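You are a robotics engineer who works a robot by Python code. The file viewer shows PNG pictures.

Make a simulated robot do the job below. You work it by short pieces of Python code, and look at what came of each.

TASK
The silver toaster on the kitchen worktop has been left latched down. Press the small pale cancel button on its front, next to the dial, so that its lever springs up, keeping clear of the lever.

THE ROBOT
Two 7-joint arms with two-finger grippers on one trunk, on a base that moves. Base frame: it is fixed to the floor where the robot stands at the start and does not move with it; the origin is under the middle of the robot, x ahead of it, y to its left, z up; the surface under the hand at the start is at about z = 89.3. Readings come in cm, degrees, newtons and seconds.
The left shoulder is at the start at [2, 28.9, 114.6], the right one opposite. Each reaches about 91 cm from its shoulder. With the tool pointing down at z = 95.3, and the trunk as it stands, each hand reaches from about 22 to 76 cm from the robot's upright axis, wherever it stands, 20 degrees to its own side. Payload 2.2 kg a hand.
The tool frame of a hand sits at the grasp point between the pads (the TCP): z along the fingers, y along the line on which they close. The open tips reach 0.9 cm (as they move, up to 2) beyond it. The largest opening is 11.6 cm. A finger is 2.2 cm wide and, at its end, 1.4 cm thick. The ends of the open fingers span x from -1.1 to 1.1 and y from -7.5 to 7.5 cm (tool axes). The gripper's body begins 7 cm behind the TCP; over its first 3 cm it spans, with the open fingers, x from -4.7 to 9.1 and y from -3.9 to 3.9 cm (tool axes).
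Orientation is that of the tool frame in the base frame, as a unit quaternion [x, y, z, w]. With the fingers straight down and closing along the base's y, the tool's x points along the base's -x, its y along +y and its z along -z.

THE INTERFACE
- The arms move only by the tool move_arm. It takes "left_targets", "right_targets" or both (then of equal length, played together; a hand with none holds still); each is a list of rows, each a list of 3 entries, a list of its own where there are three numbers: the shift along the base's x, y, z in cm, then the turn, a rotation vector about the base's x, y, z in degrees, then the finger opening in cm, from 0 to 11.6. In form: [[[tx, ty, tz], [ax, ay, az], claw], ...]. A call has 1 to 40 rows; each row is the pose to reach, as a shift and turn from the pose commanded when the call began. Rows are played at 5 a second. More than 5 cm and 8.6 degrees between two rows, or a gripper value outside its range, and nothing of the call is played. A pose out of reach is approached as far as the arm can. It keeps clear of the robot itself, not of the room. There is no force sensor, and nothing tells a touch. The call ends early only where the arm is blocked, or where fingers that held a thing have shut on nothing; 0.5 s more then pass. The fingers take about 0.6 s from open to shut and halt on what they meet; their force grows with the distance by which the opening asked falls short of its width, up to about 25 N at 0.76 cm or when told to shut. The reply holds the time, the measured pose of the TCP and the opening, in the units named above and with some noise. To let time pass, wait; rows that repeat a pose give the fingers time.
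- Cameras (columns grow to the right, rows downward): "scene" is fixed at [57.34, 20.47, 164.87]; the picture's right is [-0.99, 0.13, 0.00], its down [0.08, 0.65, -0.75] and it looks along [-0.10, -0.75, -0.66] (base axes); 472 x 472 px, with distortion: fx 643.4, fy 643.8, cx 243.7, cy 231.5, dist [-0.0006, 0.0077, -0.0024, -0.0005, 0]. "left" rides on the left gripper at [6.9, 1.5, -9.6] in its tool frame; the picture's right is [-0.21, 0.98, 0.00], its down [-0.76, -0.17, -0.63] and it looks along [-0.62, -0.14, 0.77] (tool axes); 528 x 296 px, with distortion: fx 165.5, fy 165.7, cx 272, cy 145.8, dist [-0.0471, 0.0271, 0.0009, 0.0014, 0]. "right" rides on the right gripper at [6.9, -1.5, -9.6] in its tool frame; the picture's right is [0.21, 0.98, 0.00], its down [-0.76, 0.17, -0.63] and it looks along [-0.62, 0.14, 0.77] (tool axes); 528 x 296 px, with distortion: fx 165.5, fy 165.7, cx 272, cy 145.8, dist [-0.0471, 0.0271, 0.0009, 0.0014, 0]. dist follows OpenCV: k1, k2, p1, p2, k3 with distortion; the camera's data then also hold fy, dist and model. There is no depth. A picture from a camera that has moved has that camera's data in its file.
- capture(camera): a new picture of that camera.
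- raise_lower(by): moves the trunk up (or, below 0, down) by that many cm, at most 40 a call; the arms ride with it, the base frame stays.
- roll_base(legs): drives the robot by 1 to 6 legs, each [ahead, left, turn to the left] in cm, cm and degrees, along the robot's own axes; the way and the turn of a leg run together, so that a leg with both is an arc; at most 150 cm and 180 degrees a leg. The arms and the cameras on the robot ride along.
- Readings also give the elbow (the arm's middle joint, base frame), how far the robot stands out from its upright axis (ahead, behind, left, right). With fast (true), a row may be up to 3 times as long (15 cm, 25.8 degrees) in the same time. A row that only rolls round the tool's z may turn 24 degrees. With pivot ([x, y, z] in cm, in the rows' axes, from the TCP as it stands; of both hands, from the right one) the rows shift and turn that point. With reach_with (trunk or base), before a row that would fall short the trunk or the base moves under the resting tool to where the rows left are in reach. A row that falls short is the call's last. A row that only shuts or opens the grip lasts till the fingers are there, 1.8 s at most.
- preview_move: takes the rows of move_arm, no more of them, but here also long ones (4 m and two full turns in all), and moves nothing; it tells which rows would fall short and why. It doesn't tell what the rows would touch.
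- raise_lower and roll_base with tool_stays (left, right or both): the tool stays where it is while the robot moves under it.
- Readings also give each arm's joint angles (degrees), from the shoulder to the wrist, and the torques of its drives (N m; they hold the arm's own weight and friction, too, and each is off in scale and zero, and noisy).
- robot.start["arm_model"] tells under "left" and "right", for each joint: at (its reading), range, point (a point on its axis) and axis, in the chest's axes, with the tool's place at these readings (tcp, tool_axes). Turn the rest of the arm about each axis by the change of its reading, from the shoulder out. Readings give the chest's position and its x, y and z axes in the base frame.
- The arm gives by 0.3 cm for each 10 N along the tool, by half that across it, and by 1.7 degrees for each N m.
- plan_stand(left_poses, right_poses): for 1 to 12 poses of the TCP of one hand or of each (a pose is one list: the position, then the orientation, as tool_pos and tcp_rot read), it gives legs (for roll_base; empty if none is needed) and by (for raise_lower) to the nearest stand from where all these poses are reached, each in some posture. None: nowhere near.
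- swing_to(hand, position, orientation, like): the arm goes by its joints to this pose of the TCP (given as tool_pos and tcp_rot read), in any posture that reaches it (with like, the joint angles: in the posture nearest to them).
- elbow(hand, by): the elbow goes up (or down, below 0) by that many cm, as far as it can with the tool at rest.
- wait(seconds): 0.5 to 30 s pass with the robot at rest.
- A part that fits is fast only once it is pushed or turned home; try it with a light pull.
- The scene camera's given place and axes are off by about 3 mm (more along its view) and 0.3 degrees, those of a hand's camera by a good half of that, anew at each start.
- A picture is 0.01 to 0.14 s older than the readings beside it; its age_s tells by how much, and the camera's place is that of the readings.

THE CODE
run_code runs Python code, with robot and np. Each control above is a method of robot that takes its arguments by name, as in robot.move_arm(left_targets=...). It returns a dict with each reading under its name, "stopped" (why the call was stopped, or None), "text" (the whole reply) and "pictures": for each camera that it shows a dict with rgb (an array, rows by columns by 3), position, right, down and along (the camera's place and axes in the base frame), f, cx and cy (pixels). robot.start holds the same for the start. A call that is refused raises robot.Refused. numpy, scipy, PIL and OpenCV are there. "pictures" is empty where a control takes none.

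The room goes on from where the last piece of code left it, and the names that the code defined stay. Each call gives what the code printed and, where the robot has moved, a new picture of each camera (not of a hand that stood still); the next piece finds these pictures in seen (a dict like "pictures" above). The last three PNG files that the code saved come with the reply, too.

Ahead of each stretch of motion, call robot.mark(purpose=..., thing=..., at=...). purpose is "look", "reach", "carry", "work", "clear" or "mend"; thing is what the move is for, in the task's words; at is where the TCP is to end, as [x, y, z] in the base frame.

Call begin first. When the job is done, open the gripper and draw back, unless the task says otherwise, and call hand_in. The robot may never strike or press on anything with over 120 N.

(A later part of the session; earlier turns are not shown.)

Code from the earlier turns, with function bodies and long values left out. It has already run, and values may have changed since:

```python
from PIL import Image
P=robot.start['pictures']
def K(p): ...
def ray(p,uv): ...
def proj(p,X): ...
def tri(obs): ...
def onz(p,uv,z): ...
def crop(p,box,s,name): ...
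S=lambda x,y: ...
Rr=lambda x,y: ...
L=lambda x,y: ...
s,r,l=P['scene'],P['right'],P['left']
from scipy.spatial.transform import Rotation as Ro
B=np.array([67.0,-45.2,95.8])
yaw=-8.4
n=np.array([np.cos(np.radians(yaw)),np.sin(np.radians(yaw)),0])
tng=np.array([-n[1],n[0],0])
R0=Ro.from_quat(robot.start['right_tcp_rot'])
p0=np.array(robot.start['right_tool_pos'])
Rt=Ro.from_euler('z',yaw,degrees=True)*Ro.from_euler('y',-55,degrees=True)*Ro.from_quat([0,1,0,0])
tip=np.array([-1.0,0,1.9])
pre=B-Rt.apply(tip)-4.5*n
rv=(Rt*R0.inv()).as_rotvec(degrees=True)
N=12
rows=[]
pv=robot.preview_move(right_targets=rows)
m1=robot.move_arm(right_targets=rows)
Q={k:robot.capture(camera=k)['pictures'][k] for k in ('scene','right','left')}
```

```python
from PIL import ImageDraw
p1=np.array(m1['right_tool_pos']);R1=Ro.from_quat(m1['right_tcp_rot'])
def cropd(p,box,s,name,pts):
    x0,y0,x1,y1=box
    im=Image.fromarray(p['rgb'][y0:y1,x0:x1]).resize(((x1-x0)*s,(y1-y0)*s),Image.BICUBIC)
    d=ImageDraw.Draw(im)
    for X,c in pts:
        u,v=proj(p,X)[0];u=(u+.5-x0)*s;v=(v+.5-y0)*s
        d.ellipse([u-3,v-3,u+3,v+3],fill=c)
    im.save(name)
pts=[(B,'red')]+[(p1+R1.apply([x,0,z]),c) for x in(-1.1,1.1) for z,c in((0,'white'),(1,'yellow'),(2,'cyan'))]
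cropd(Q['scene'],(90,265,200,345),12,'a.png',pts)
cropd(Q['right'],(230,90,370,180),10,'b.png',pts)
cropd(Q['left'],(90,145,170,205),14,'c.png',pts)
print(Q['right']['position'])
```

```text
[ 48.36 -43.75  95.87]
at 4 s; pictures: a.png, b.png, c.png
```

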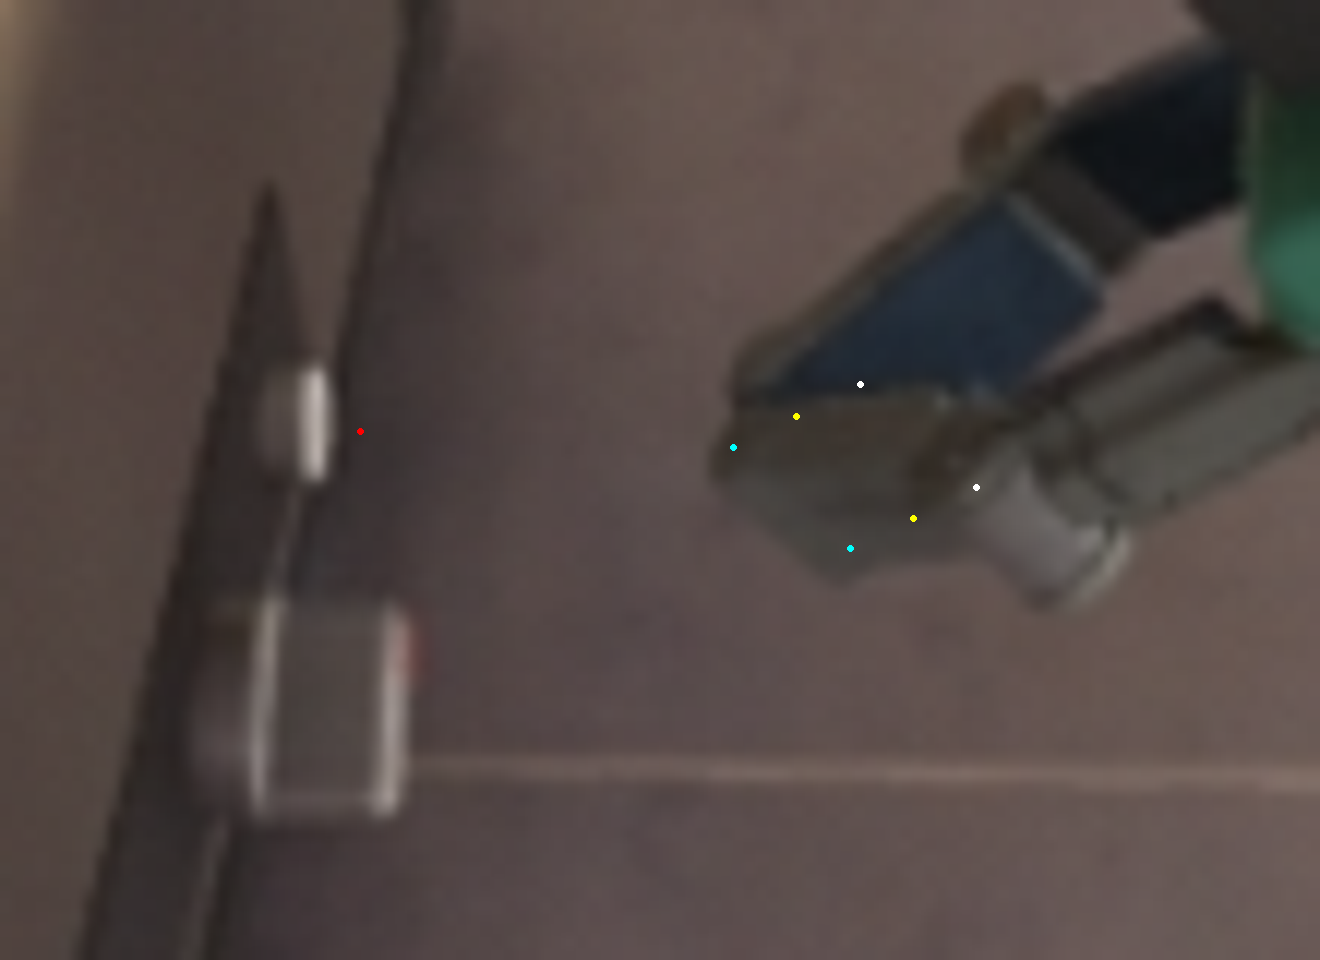

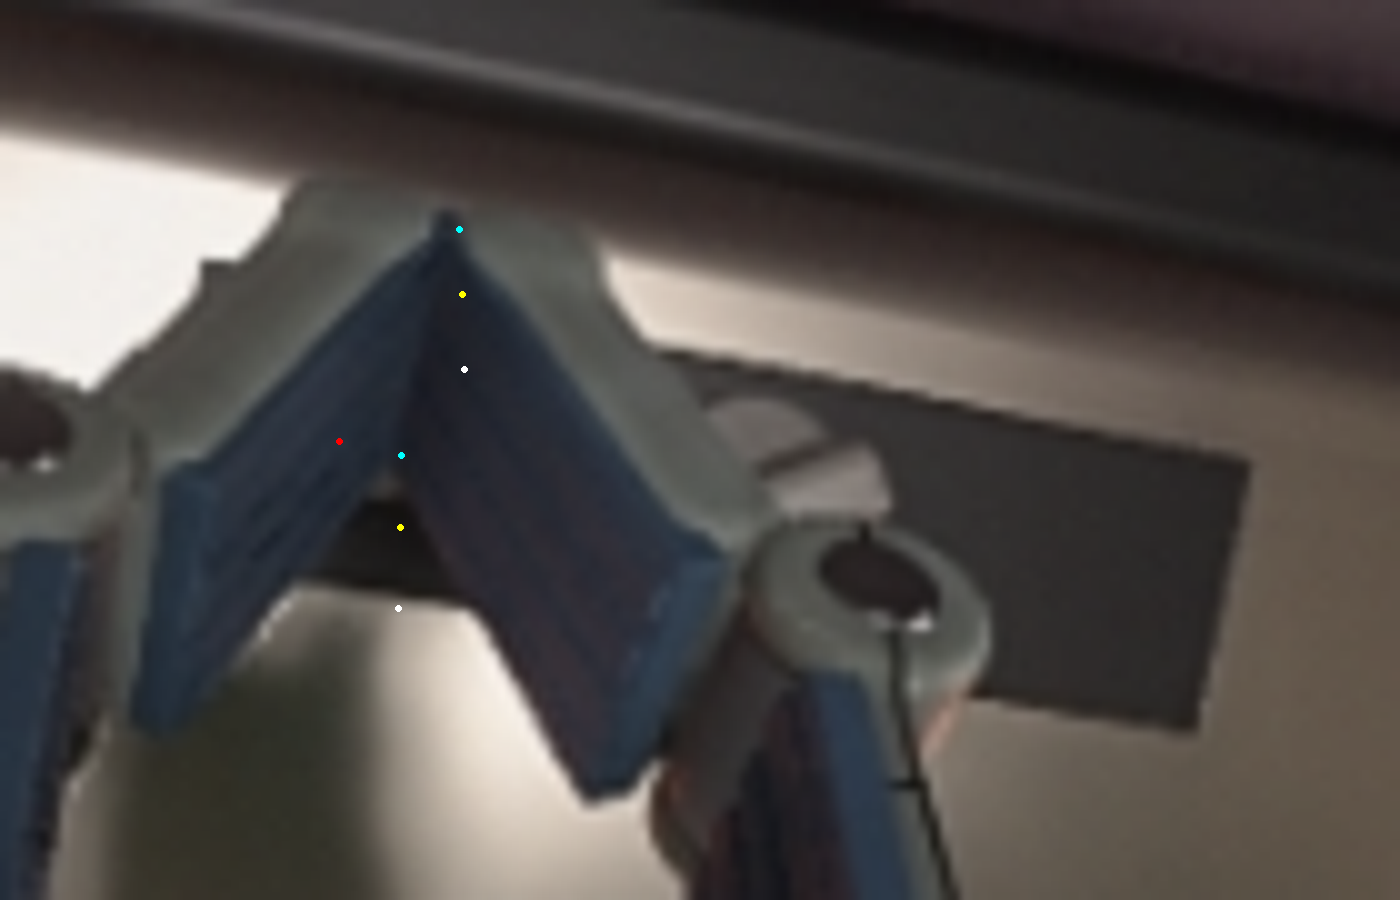

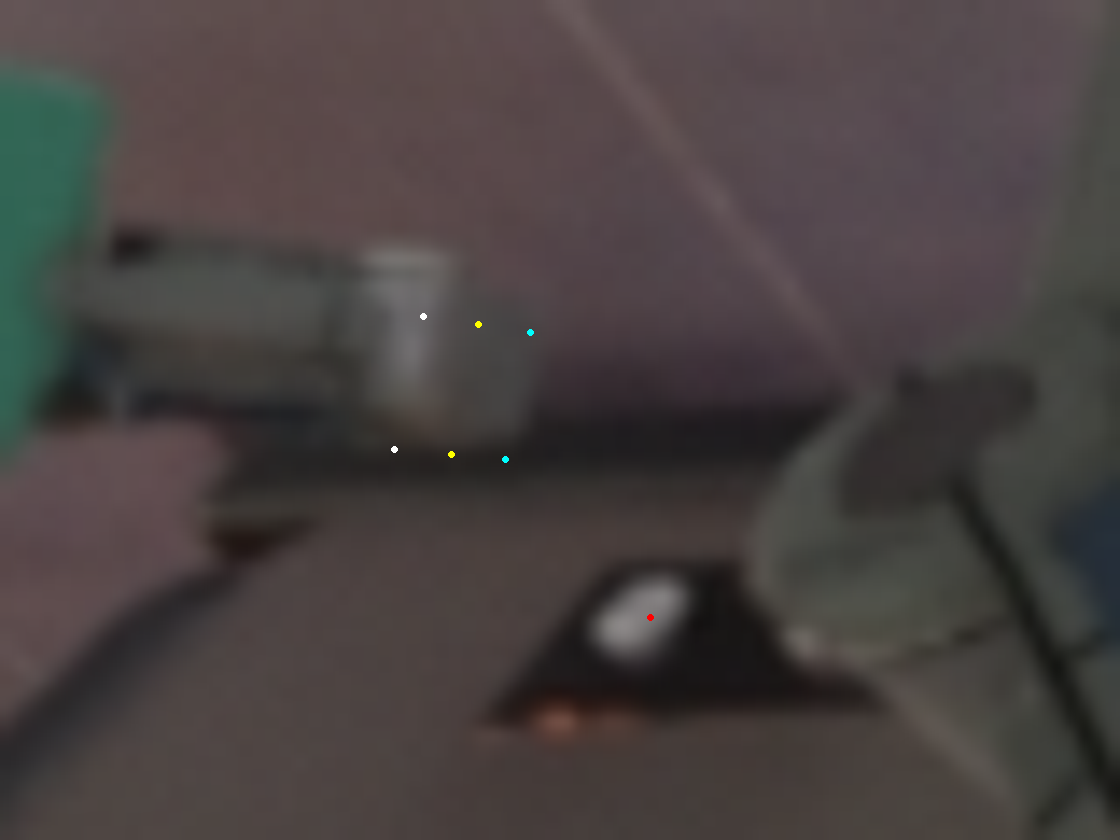

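```python
R2=lambda x,y:(230+x/10-.5,90+y/10-.5)
S2=lambda x,y:(90+x/12-.5,265+y/12-.5)
q=Q['right']
E=p1+R1.apply([-1.1,0,2.0]); print('edge',E)
def rel(X): X=X-E; return np.round([X@n,X@tng,X[2]],2)
def onp(p,uv,dist):
    o,d=ray(p,uv);return o+d*((E+dist*n-o)@n)/(d@n)
for nm,ob in [('bot+y',[(q,R2(1252,463)),(r,Rr(888,402)),(s,S(258,1098))]),('top+y',[(q,R2(1197,735)),(r,Rr(890,498)),(s,S(218,945))]),('bot-y',[(q,R2(203,260)),(r,Rr(490,312)),(l,L(392,316))])]:
    X,e=tri(ob[:2]);X3,e3=tri(ob)
    print(nm,rel(X),e,rel(X3),e3,[rel(onp(p,uv,5.5)) for p,uv in ob])
for p,uv in [(s,S(417,453)),(r,Rr(555,361)),(l,L(414,348)),(q,R2(385,497))]:
    print('btn',rel(onp(p,uv,4.9)))
print('scene tip',rel(onz(s,S2(728,412),E[2])),'scene btn',rel(onz(s,S2(318,425),E[2])),'btn root',rel(onz(s,S2(268,425),E[2])))
print('right tip',rel(onp(q,R2(392,450),0)))
```

```text
edge [ 62.52243216 -44.31342212  95.83789037]
bot+y [ 4.87 11.06 -1.85] [0.09, 0.09] [ 5.52 11.26 -1.96] [0.12, 0.37, 0.38] [array([ 5.5 , 11.36, -1.89]), array([ 5.5 , 11.42, -2.41]), array([ 5.5 , 11.89, -0.71])]
top+y [ 4.97 11.09  1.61] [0.05, 0.05] [ 5.55 11.25  1.61] [0.15, 0.36, 0.41] [array([ 5.5 , 11.38,  1.67]), array([ 5.5 , 11.37,  1.21]), array([ 5.5 , 11.98,  2.98])]
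bot-y [ 4.81 -2.07 -1.76] [0.01, 0.01] [ 4.7  -2.11 -1.64] [0.12, 0.05, 0.16] [array([ 5.5 , -2.1 , -1.83]), array([ 5.5 , -1.98, -2.31]), array([ 5.5 , -3.1 , -2.12])]
btn [4.9  0.35 0.7 ]
btn [ 4.9   0.17 -0.6 ]
btn [ 4.9  -0.84 -0.4 ]
btn [4.9  0.43 0.49]
scene tip [ 0.13 -0.58  0.  ] scene btn [ 5.07 -0.28  0.  ] btn root [ 5.68 -0.27  0.  ]
right tip [-0.   -0.09 -0.03]
at 4 s; pictures: none, as the robot has not moved
```

```python
off=0.22*tng+np.array([0,0,-0.08])
ds=[0.8,2.2,3.5,4.3,4.8,5.1,5.3]
rows=[[(d*n+off*min(1,d/3.5)).tolist(),[0,0,0],0] for d in ds]
robot.mark(purpose="work",thing="cancel button",at=(p1+np.array(rows[-1][0])).tolist())
m2=robot.move_arm(right_targets=rows)
print(m2['text'])
Q2={k:robot.capture(camera=k)['pictures'][k] for k in ('scene','right','left')}
crop(Q2['scene'],(90,265,200,345),12,'a.png')
crop(Q2['right'],(0,0,528,296),3,'b.png')
crop(Q2['left'],(20,100,260,260),6,'c.png')
d=np.array(m2['right_tool_pos'])-p1;print(d@n,d@tng,d[2])
```

```text
t: 5.2
left_tool_pos: [47.14, -4.55, 112.0]
left_tcp_rot: [0.0, 1.0, 0.001, -0.001]
left_opening: 11.46
left_joint angles: [143.1, -9.9, 45.9, 77.5, -20.9, -70.4, 50.5]
left_joint torques: [17.92, 8.26, 3.87, -7.66, -0.09, -0.16, -0.02]
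left_elbow: [25.09, 20.38, 141.5]
right_tool_pos: [65.42, -44.54, 96.04]
right_tcp_rot: [0.065, 0.886, -0.035, 0.458]
right_opening: 0.0
right_joint angles: [131.8, 39.1, 14.7, 103.2, 24.1, 30.2, -58.1]
right_joint torques: [21.34, -5.13, 8.5, -7.01, -0.91, 1.11, -0.04]
right_elbow: [25.68, -51.32, 131.46]
right joints allow a turn about the tool's z of: [290.0, -240.0]
trunk travel left (down, up): [-28.9, 20.1]
robot x, y, heading: [0.09, -0.12, -0.1]
stands out: [67.8, 27.4, 35.2, 59.6]
chest position: [0.43, -0.37, 114.34]
chest axes: [[1.0, -0.0001, -0.0033], [0.0001, 1.0, 0.0028], [0.0033, -0.0028, 1.0]]
5.168127117710335 0.18698153702189216 -0.04999999999999716
at 5 s; pictures: scene, right, a.png, b.png, c.png
```

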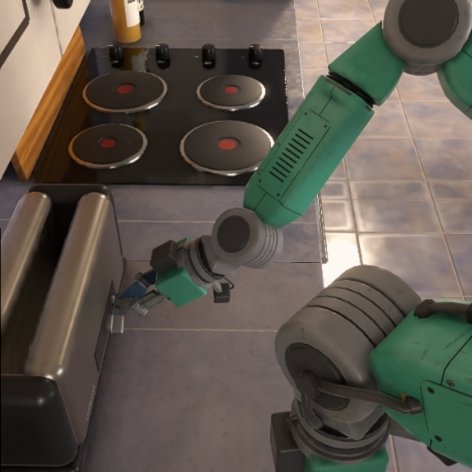

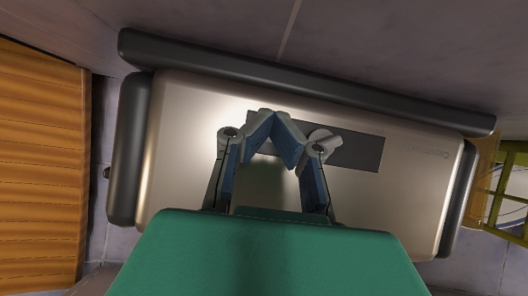

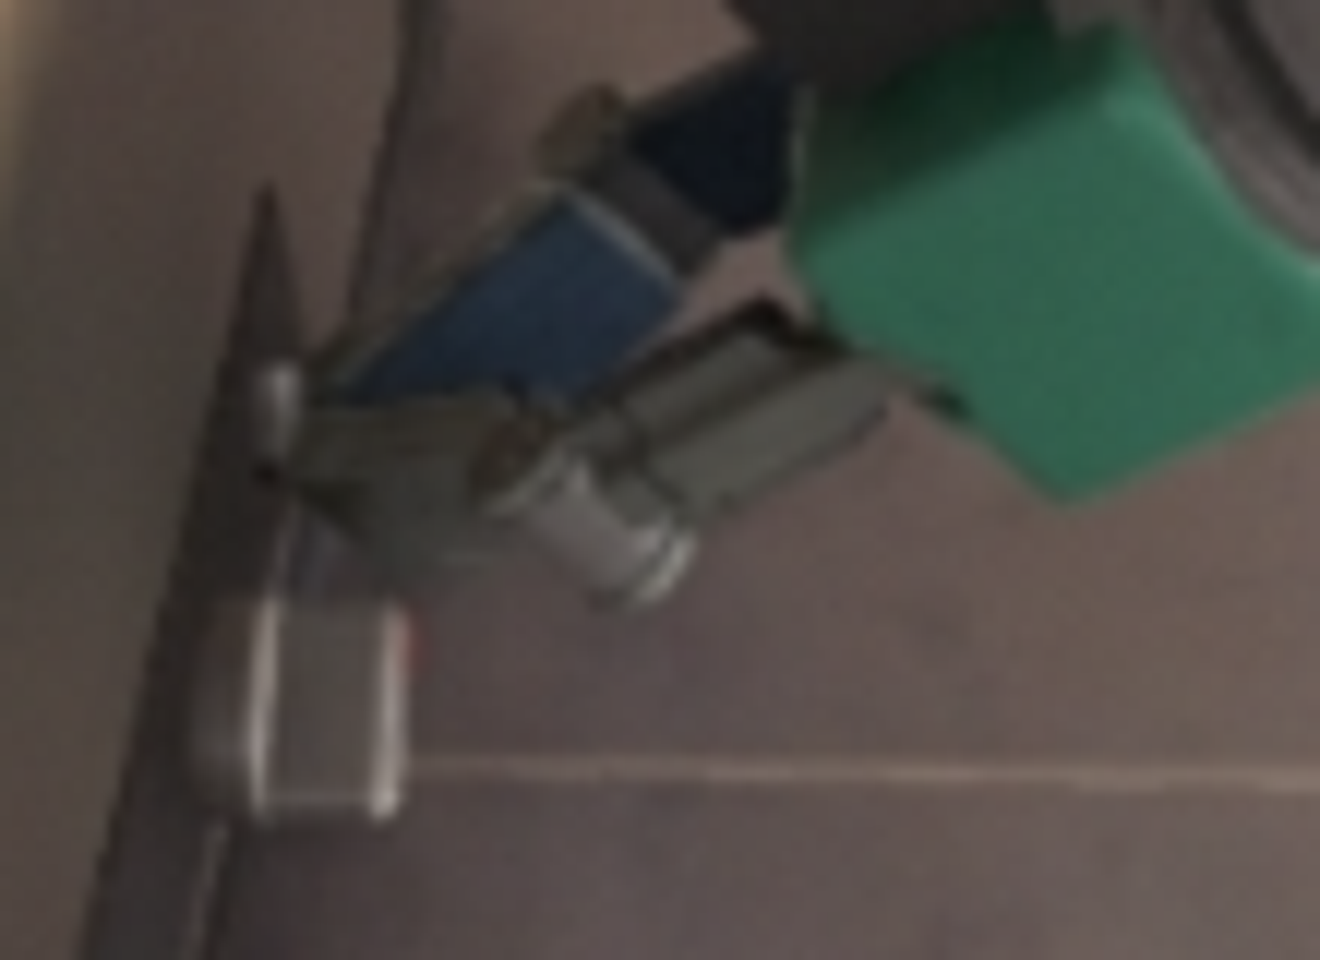

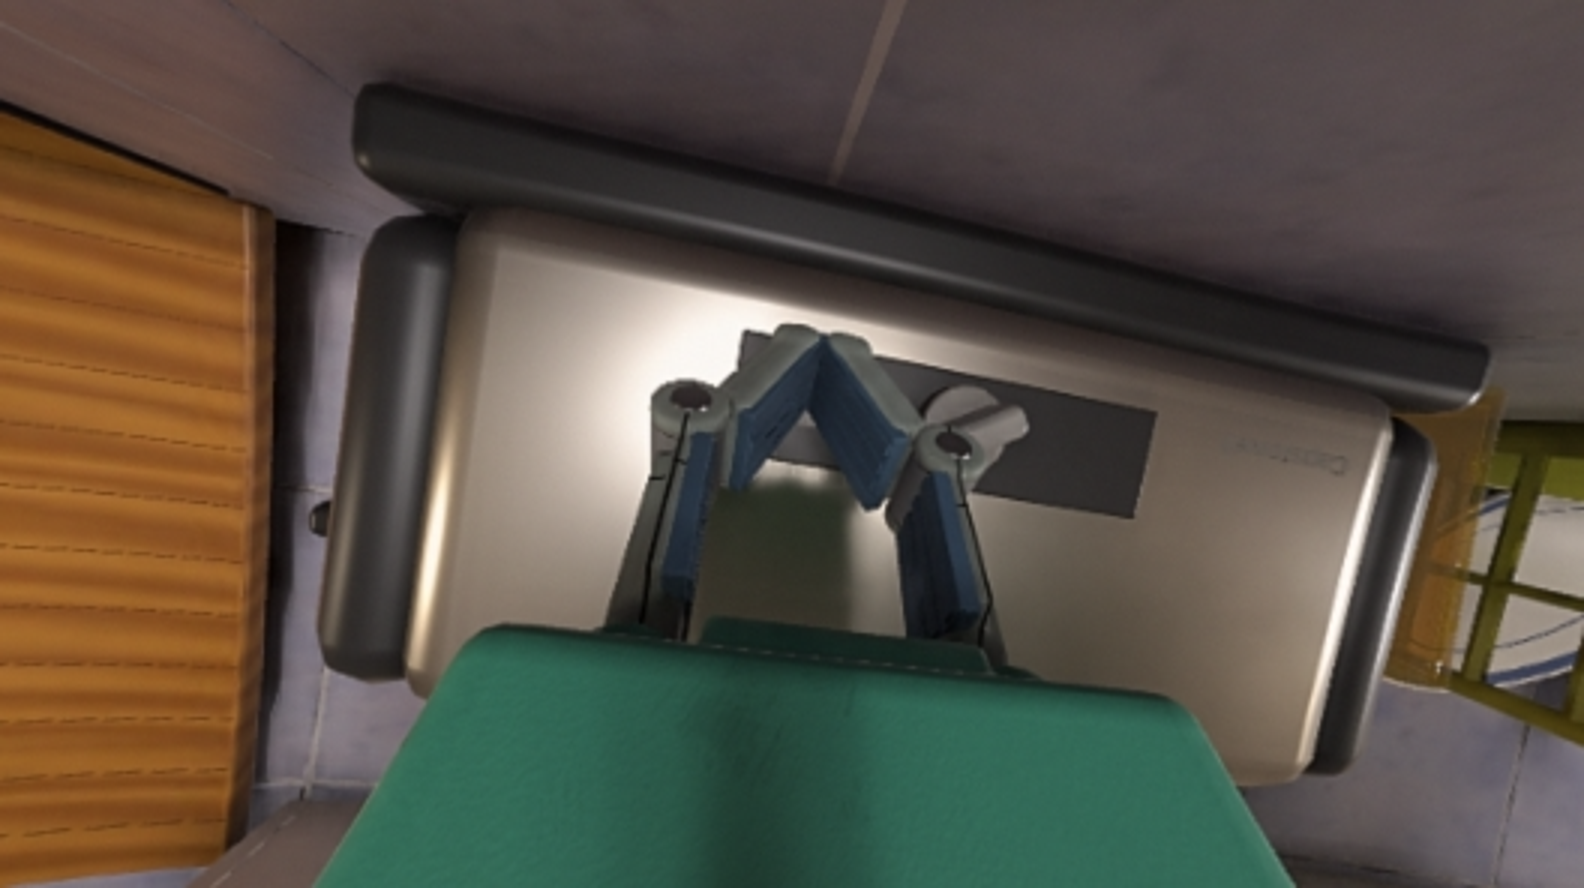

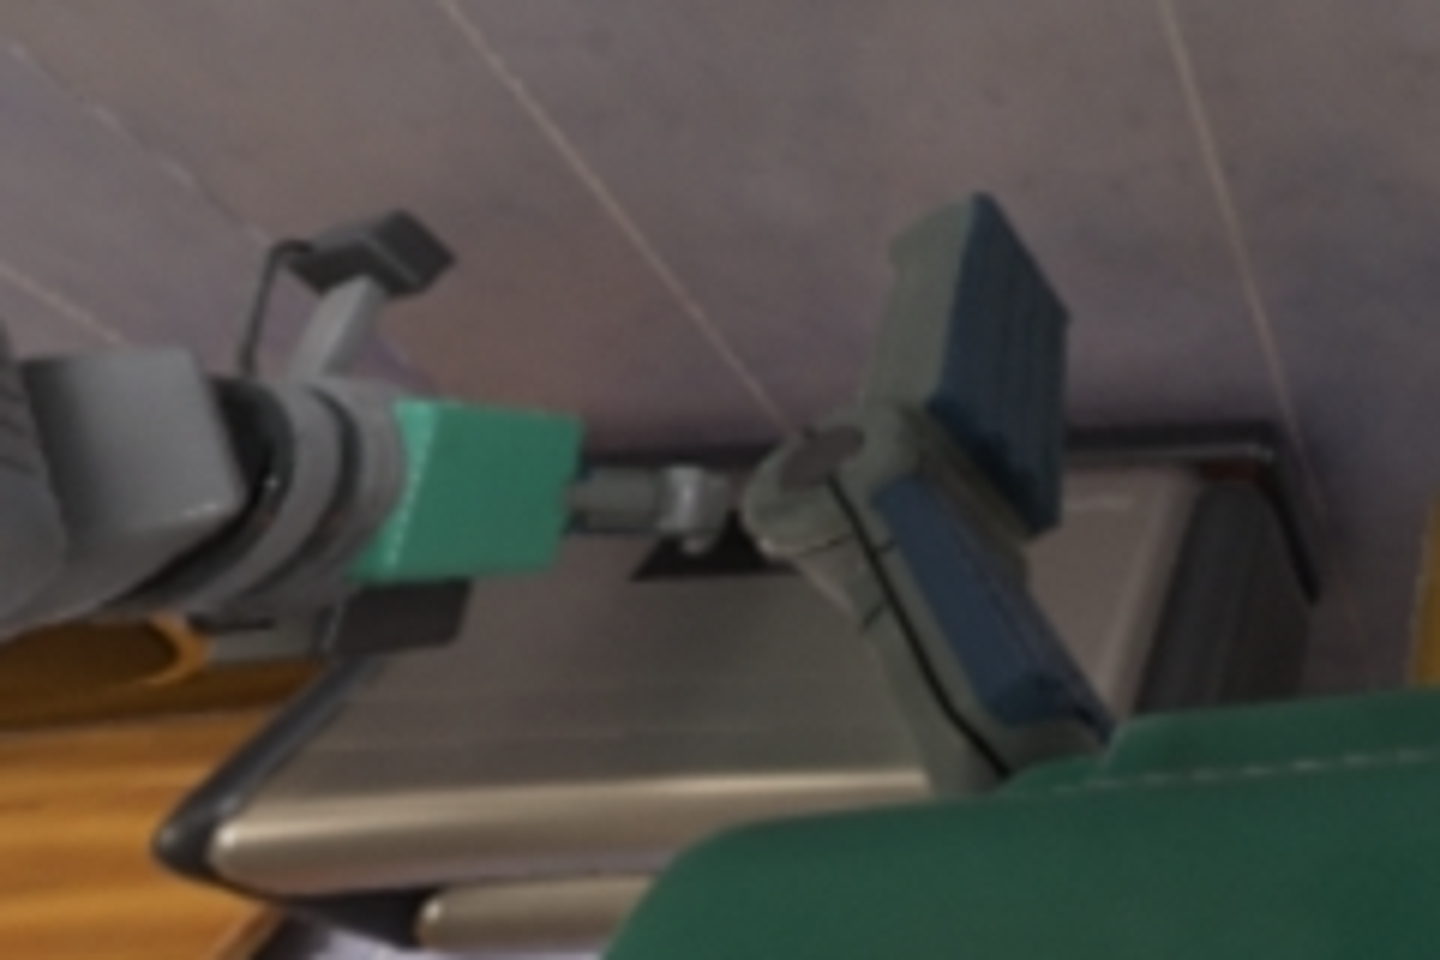

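```python
p2=np.array(m2['right_tool_pos'])
prof=[(1,0,0),(3,0,0),(6,0.6,0),(9.5,1.8,3),(12.5,3.4,7),(14.8,4.9,10),(16,5.8,11.6),(16.3,6,11.6)]
rows=[[(-d*n+np.array([0,0,h])).tolist(),[0,0,0],g] for d,h,g in prof]
robot.mark(purpose="clear",thing="cancel button",at=(p2+np.array(rows[-1][0])).tolist())
m3=robot.move_arm(right_targets=rows)
print(m3['text'])
Q3={k:robot.capture(camera=k)['pictures'][k] for k in ('scene','right','left')}
Image.fromarray(np.hstack([P['scene']['rgb'][170:472,0:160],Q3['scene']['rgb'][170:472,0:160]])).resize((1280,1208),Image.BICUBIC).save('a.png')
crop(Q3['right'],(0,0,528,296),3,'b.png')
```

```text
t: 7.2
left_tool_pos: [47.13, -4.41, 111.96]
left_tcp_rot: [0.0, 1.0, 0.001, -0.001]
left_opening: 11.46
left_joint angles: [142.9, -9.9, 45.8, 77.4, -21.0, -70.3, 50.5]
left_joint torques: [18.36, 8.46, 3.95, -7.25, -0.13, -0.07, 0.08]
left_elbow: [25.09, 20.38, 141.5]
right_tool_pos: [49.34, -42.32, 102.08]
right_tcp_rot: [0.064, 0.884, -0.035, 0.461]
right_opening: 11.44
right_joint angles: [160.7, 47.5, 0.1, 136.2, 24.1, 43.4, -61.2]
right_joint torques: [12.62, -7.93, 7.09, -2.73, -0.72, 0.46, -0.09]
right_elbow: [12.91, -55.76, 136.87]
right joints allow a turn about the tool's z of: [270.0, -200.0]
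trunk travel left (down, up): [-28.9, 20.1]
robot x, y, heading: [0.08, -0.12, -0.1]
stands out: [52.7, 27.5, 35.2, 64.5]
chest position: [0.42, -0.33, 114.55]
chest axes: [[1.0, 0.0, -0.0035], [0.0, 1.0, 0.0031], [0.0035, -0.0031, 1.0]]
at 7 s; pictures: scene, right, a.png, b.png
```

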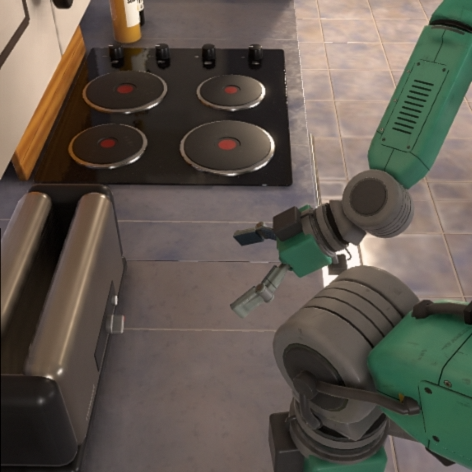

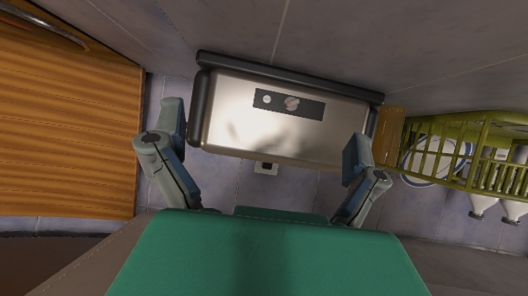

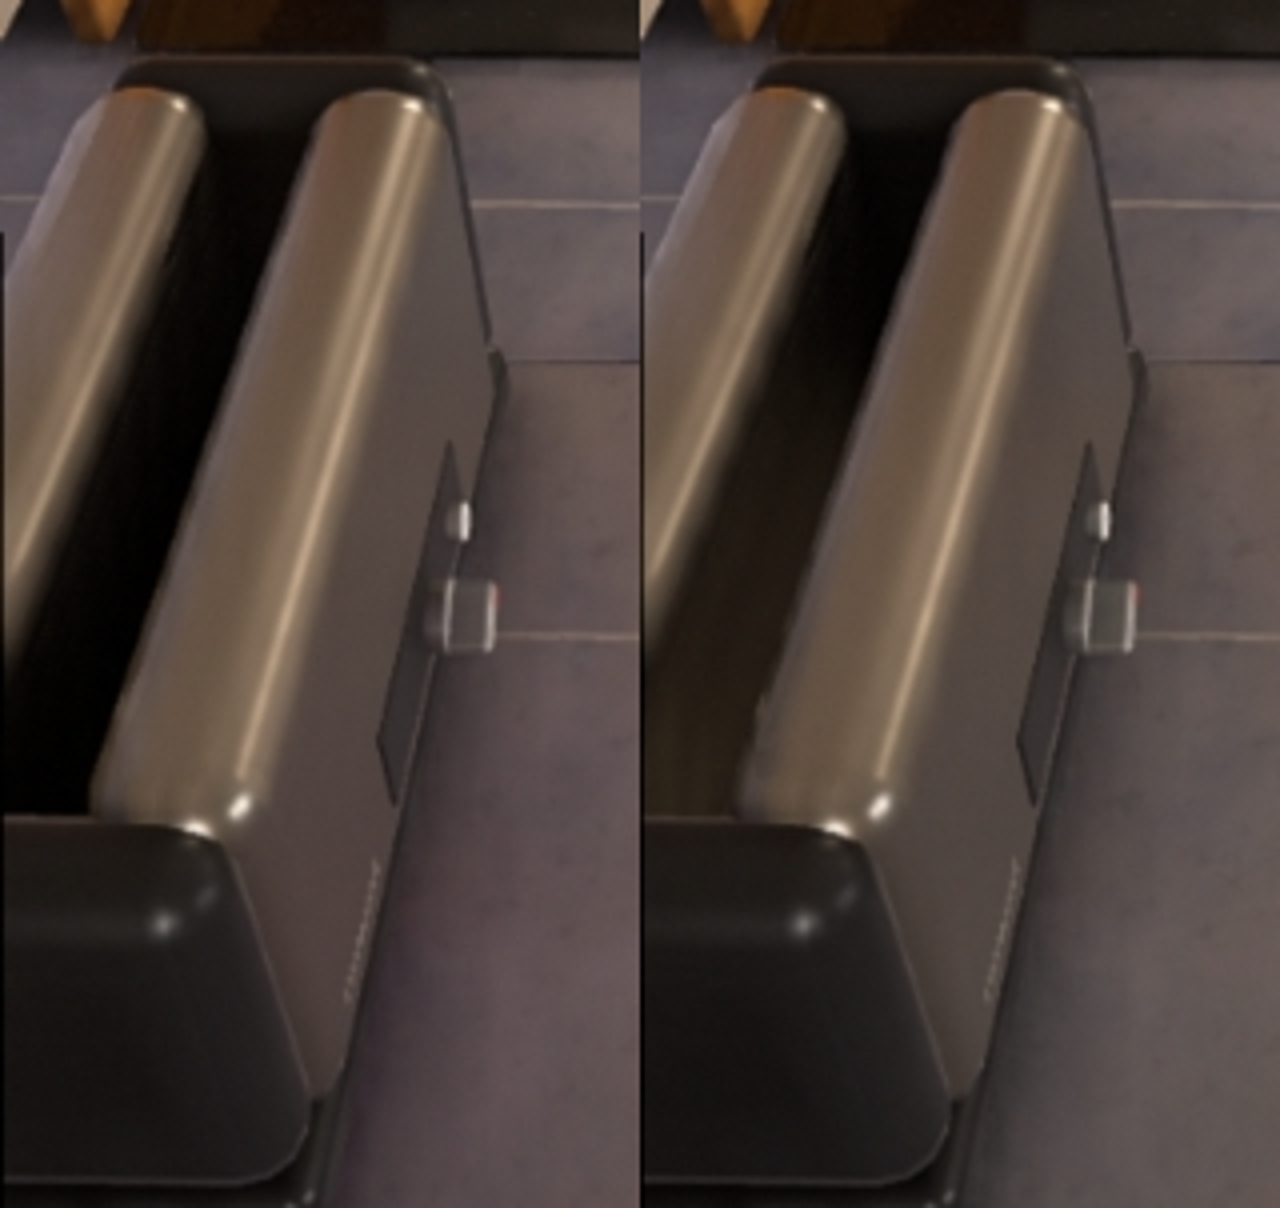

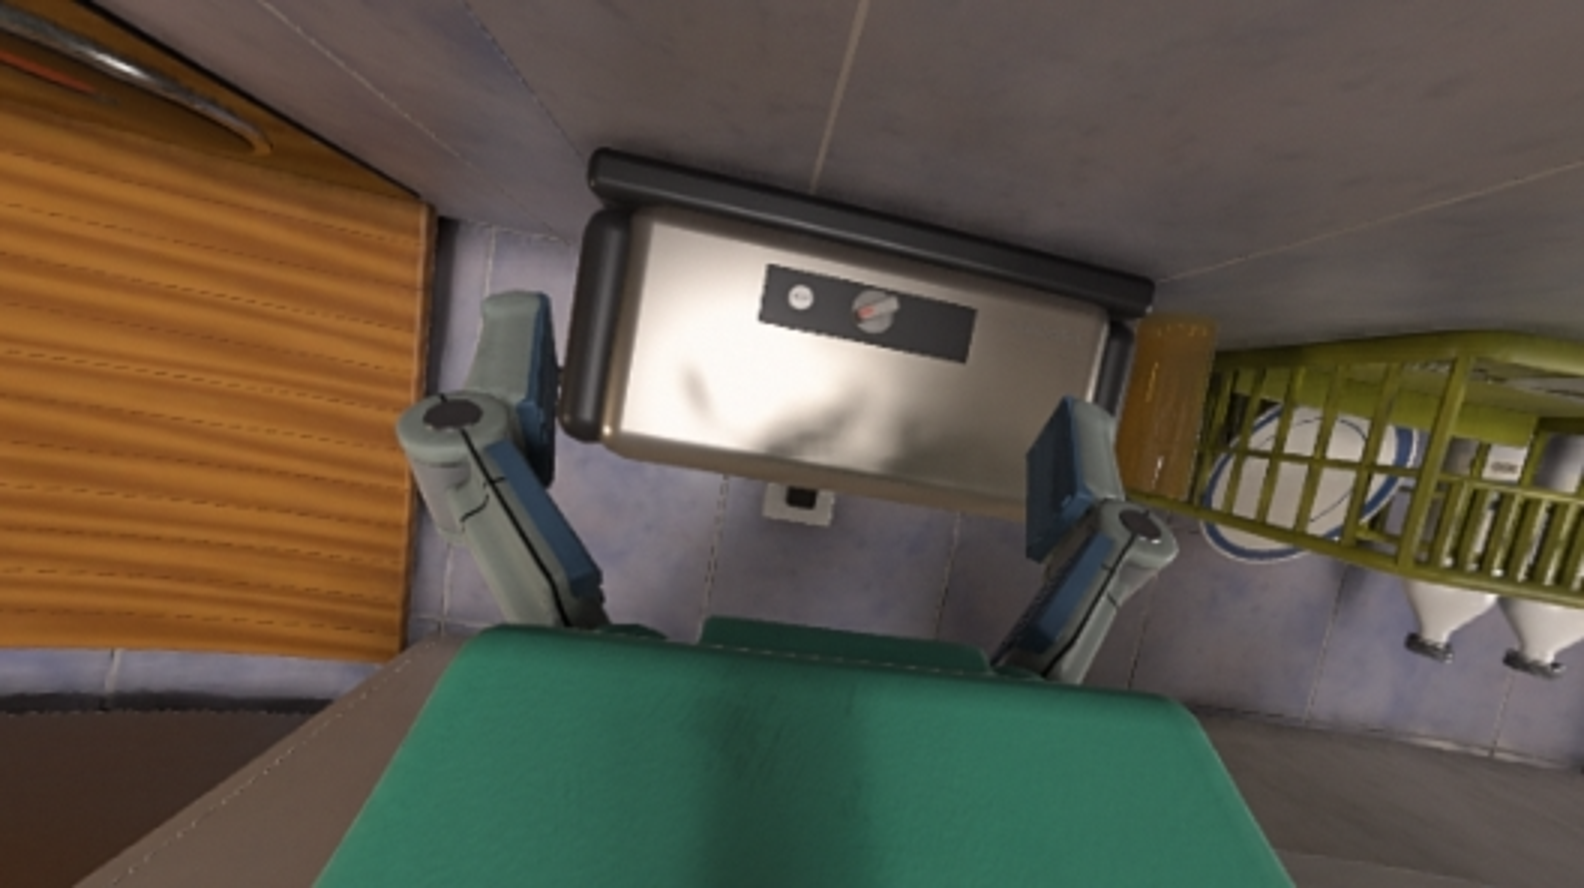

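Request:
hand_in()

```text
Handed in.
```

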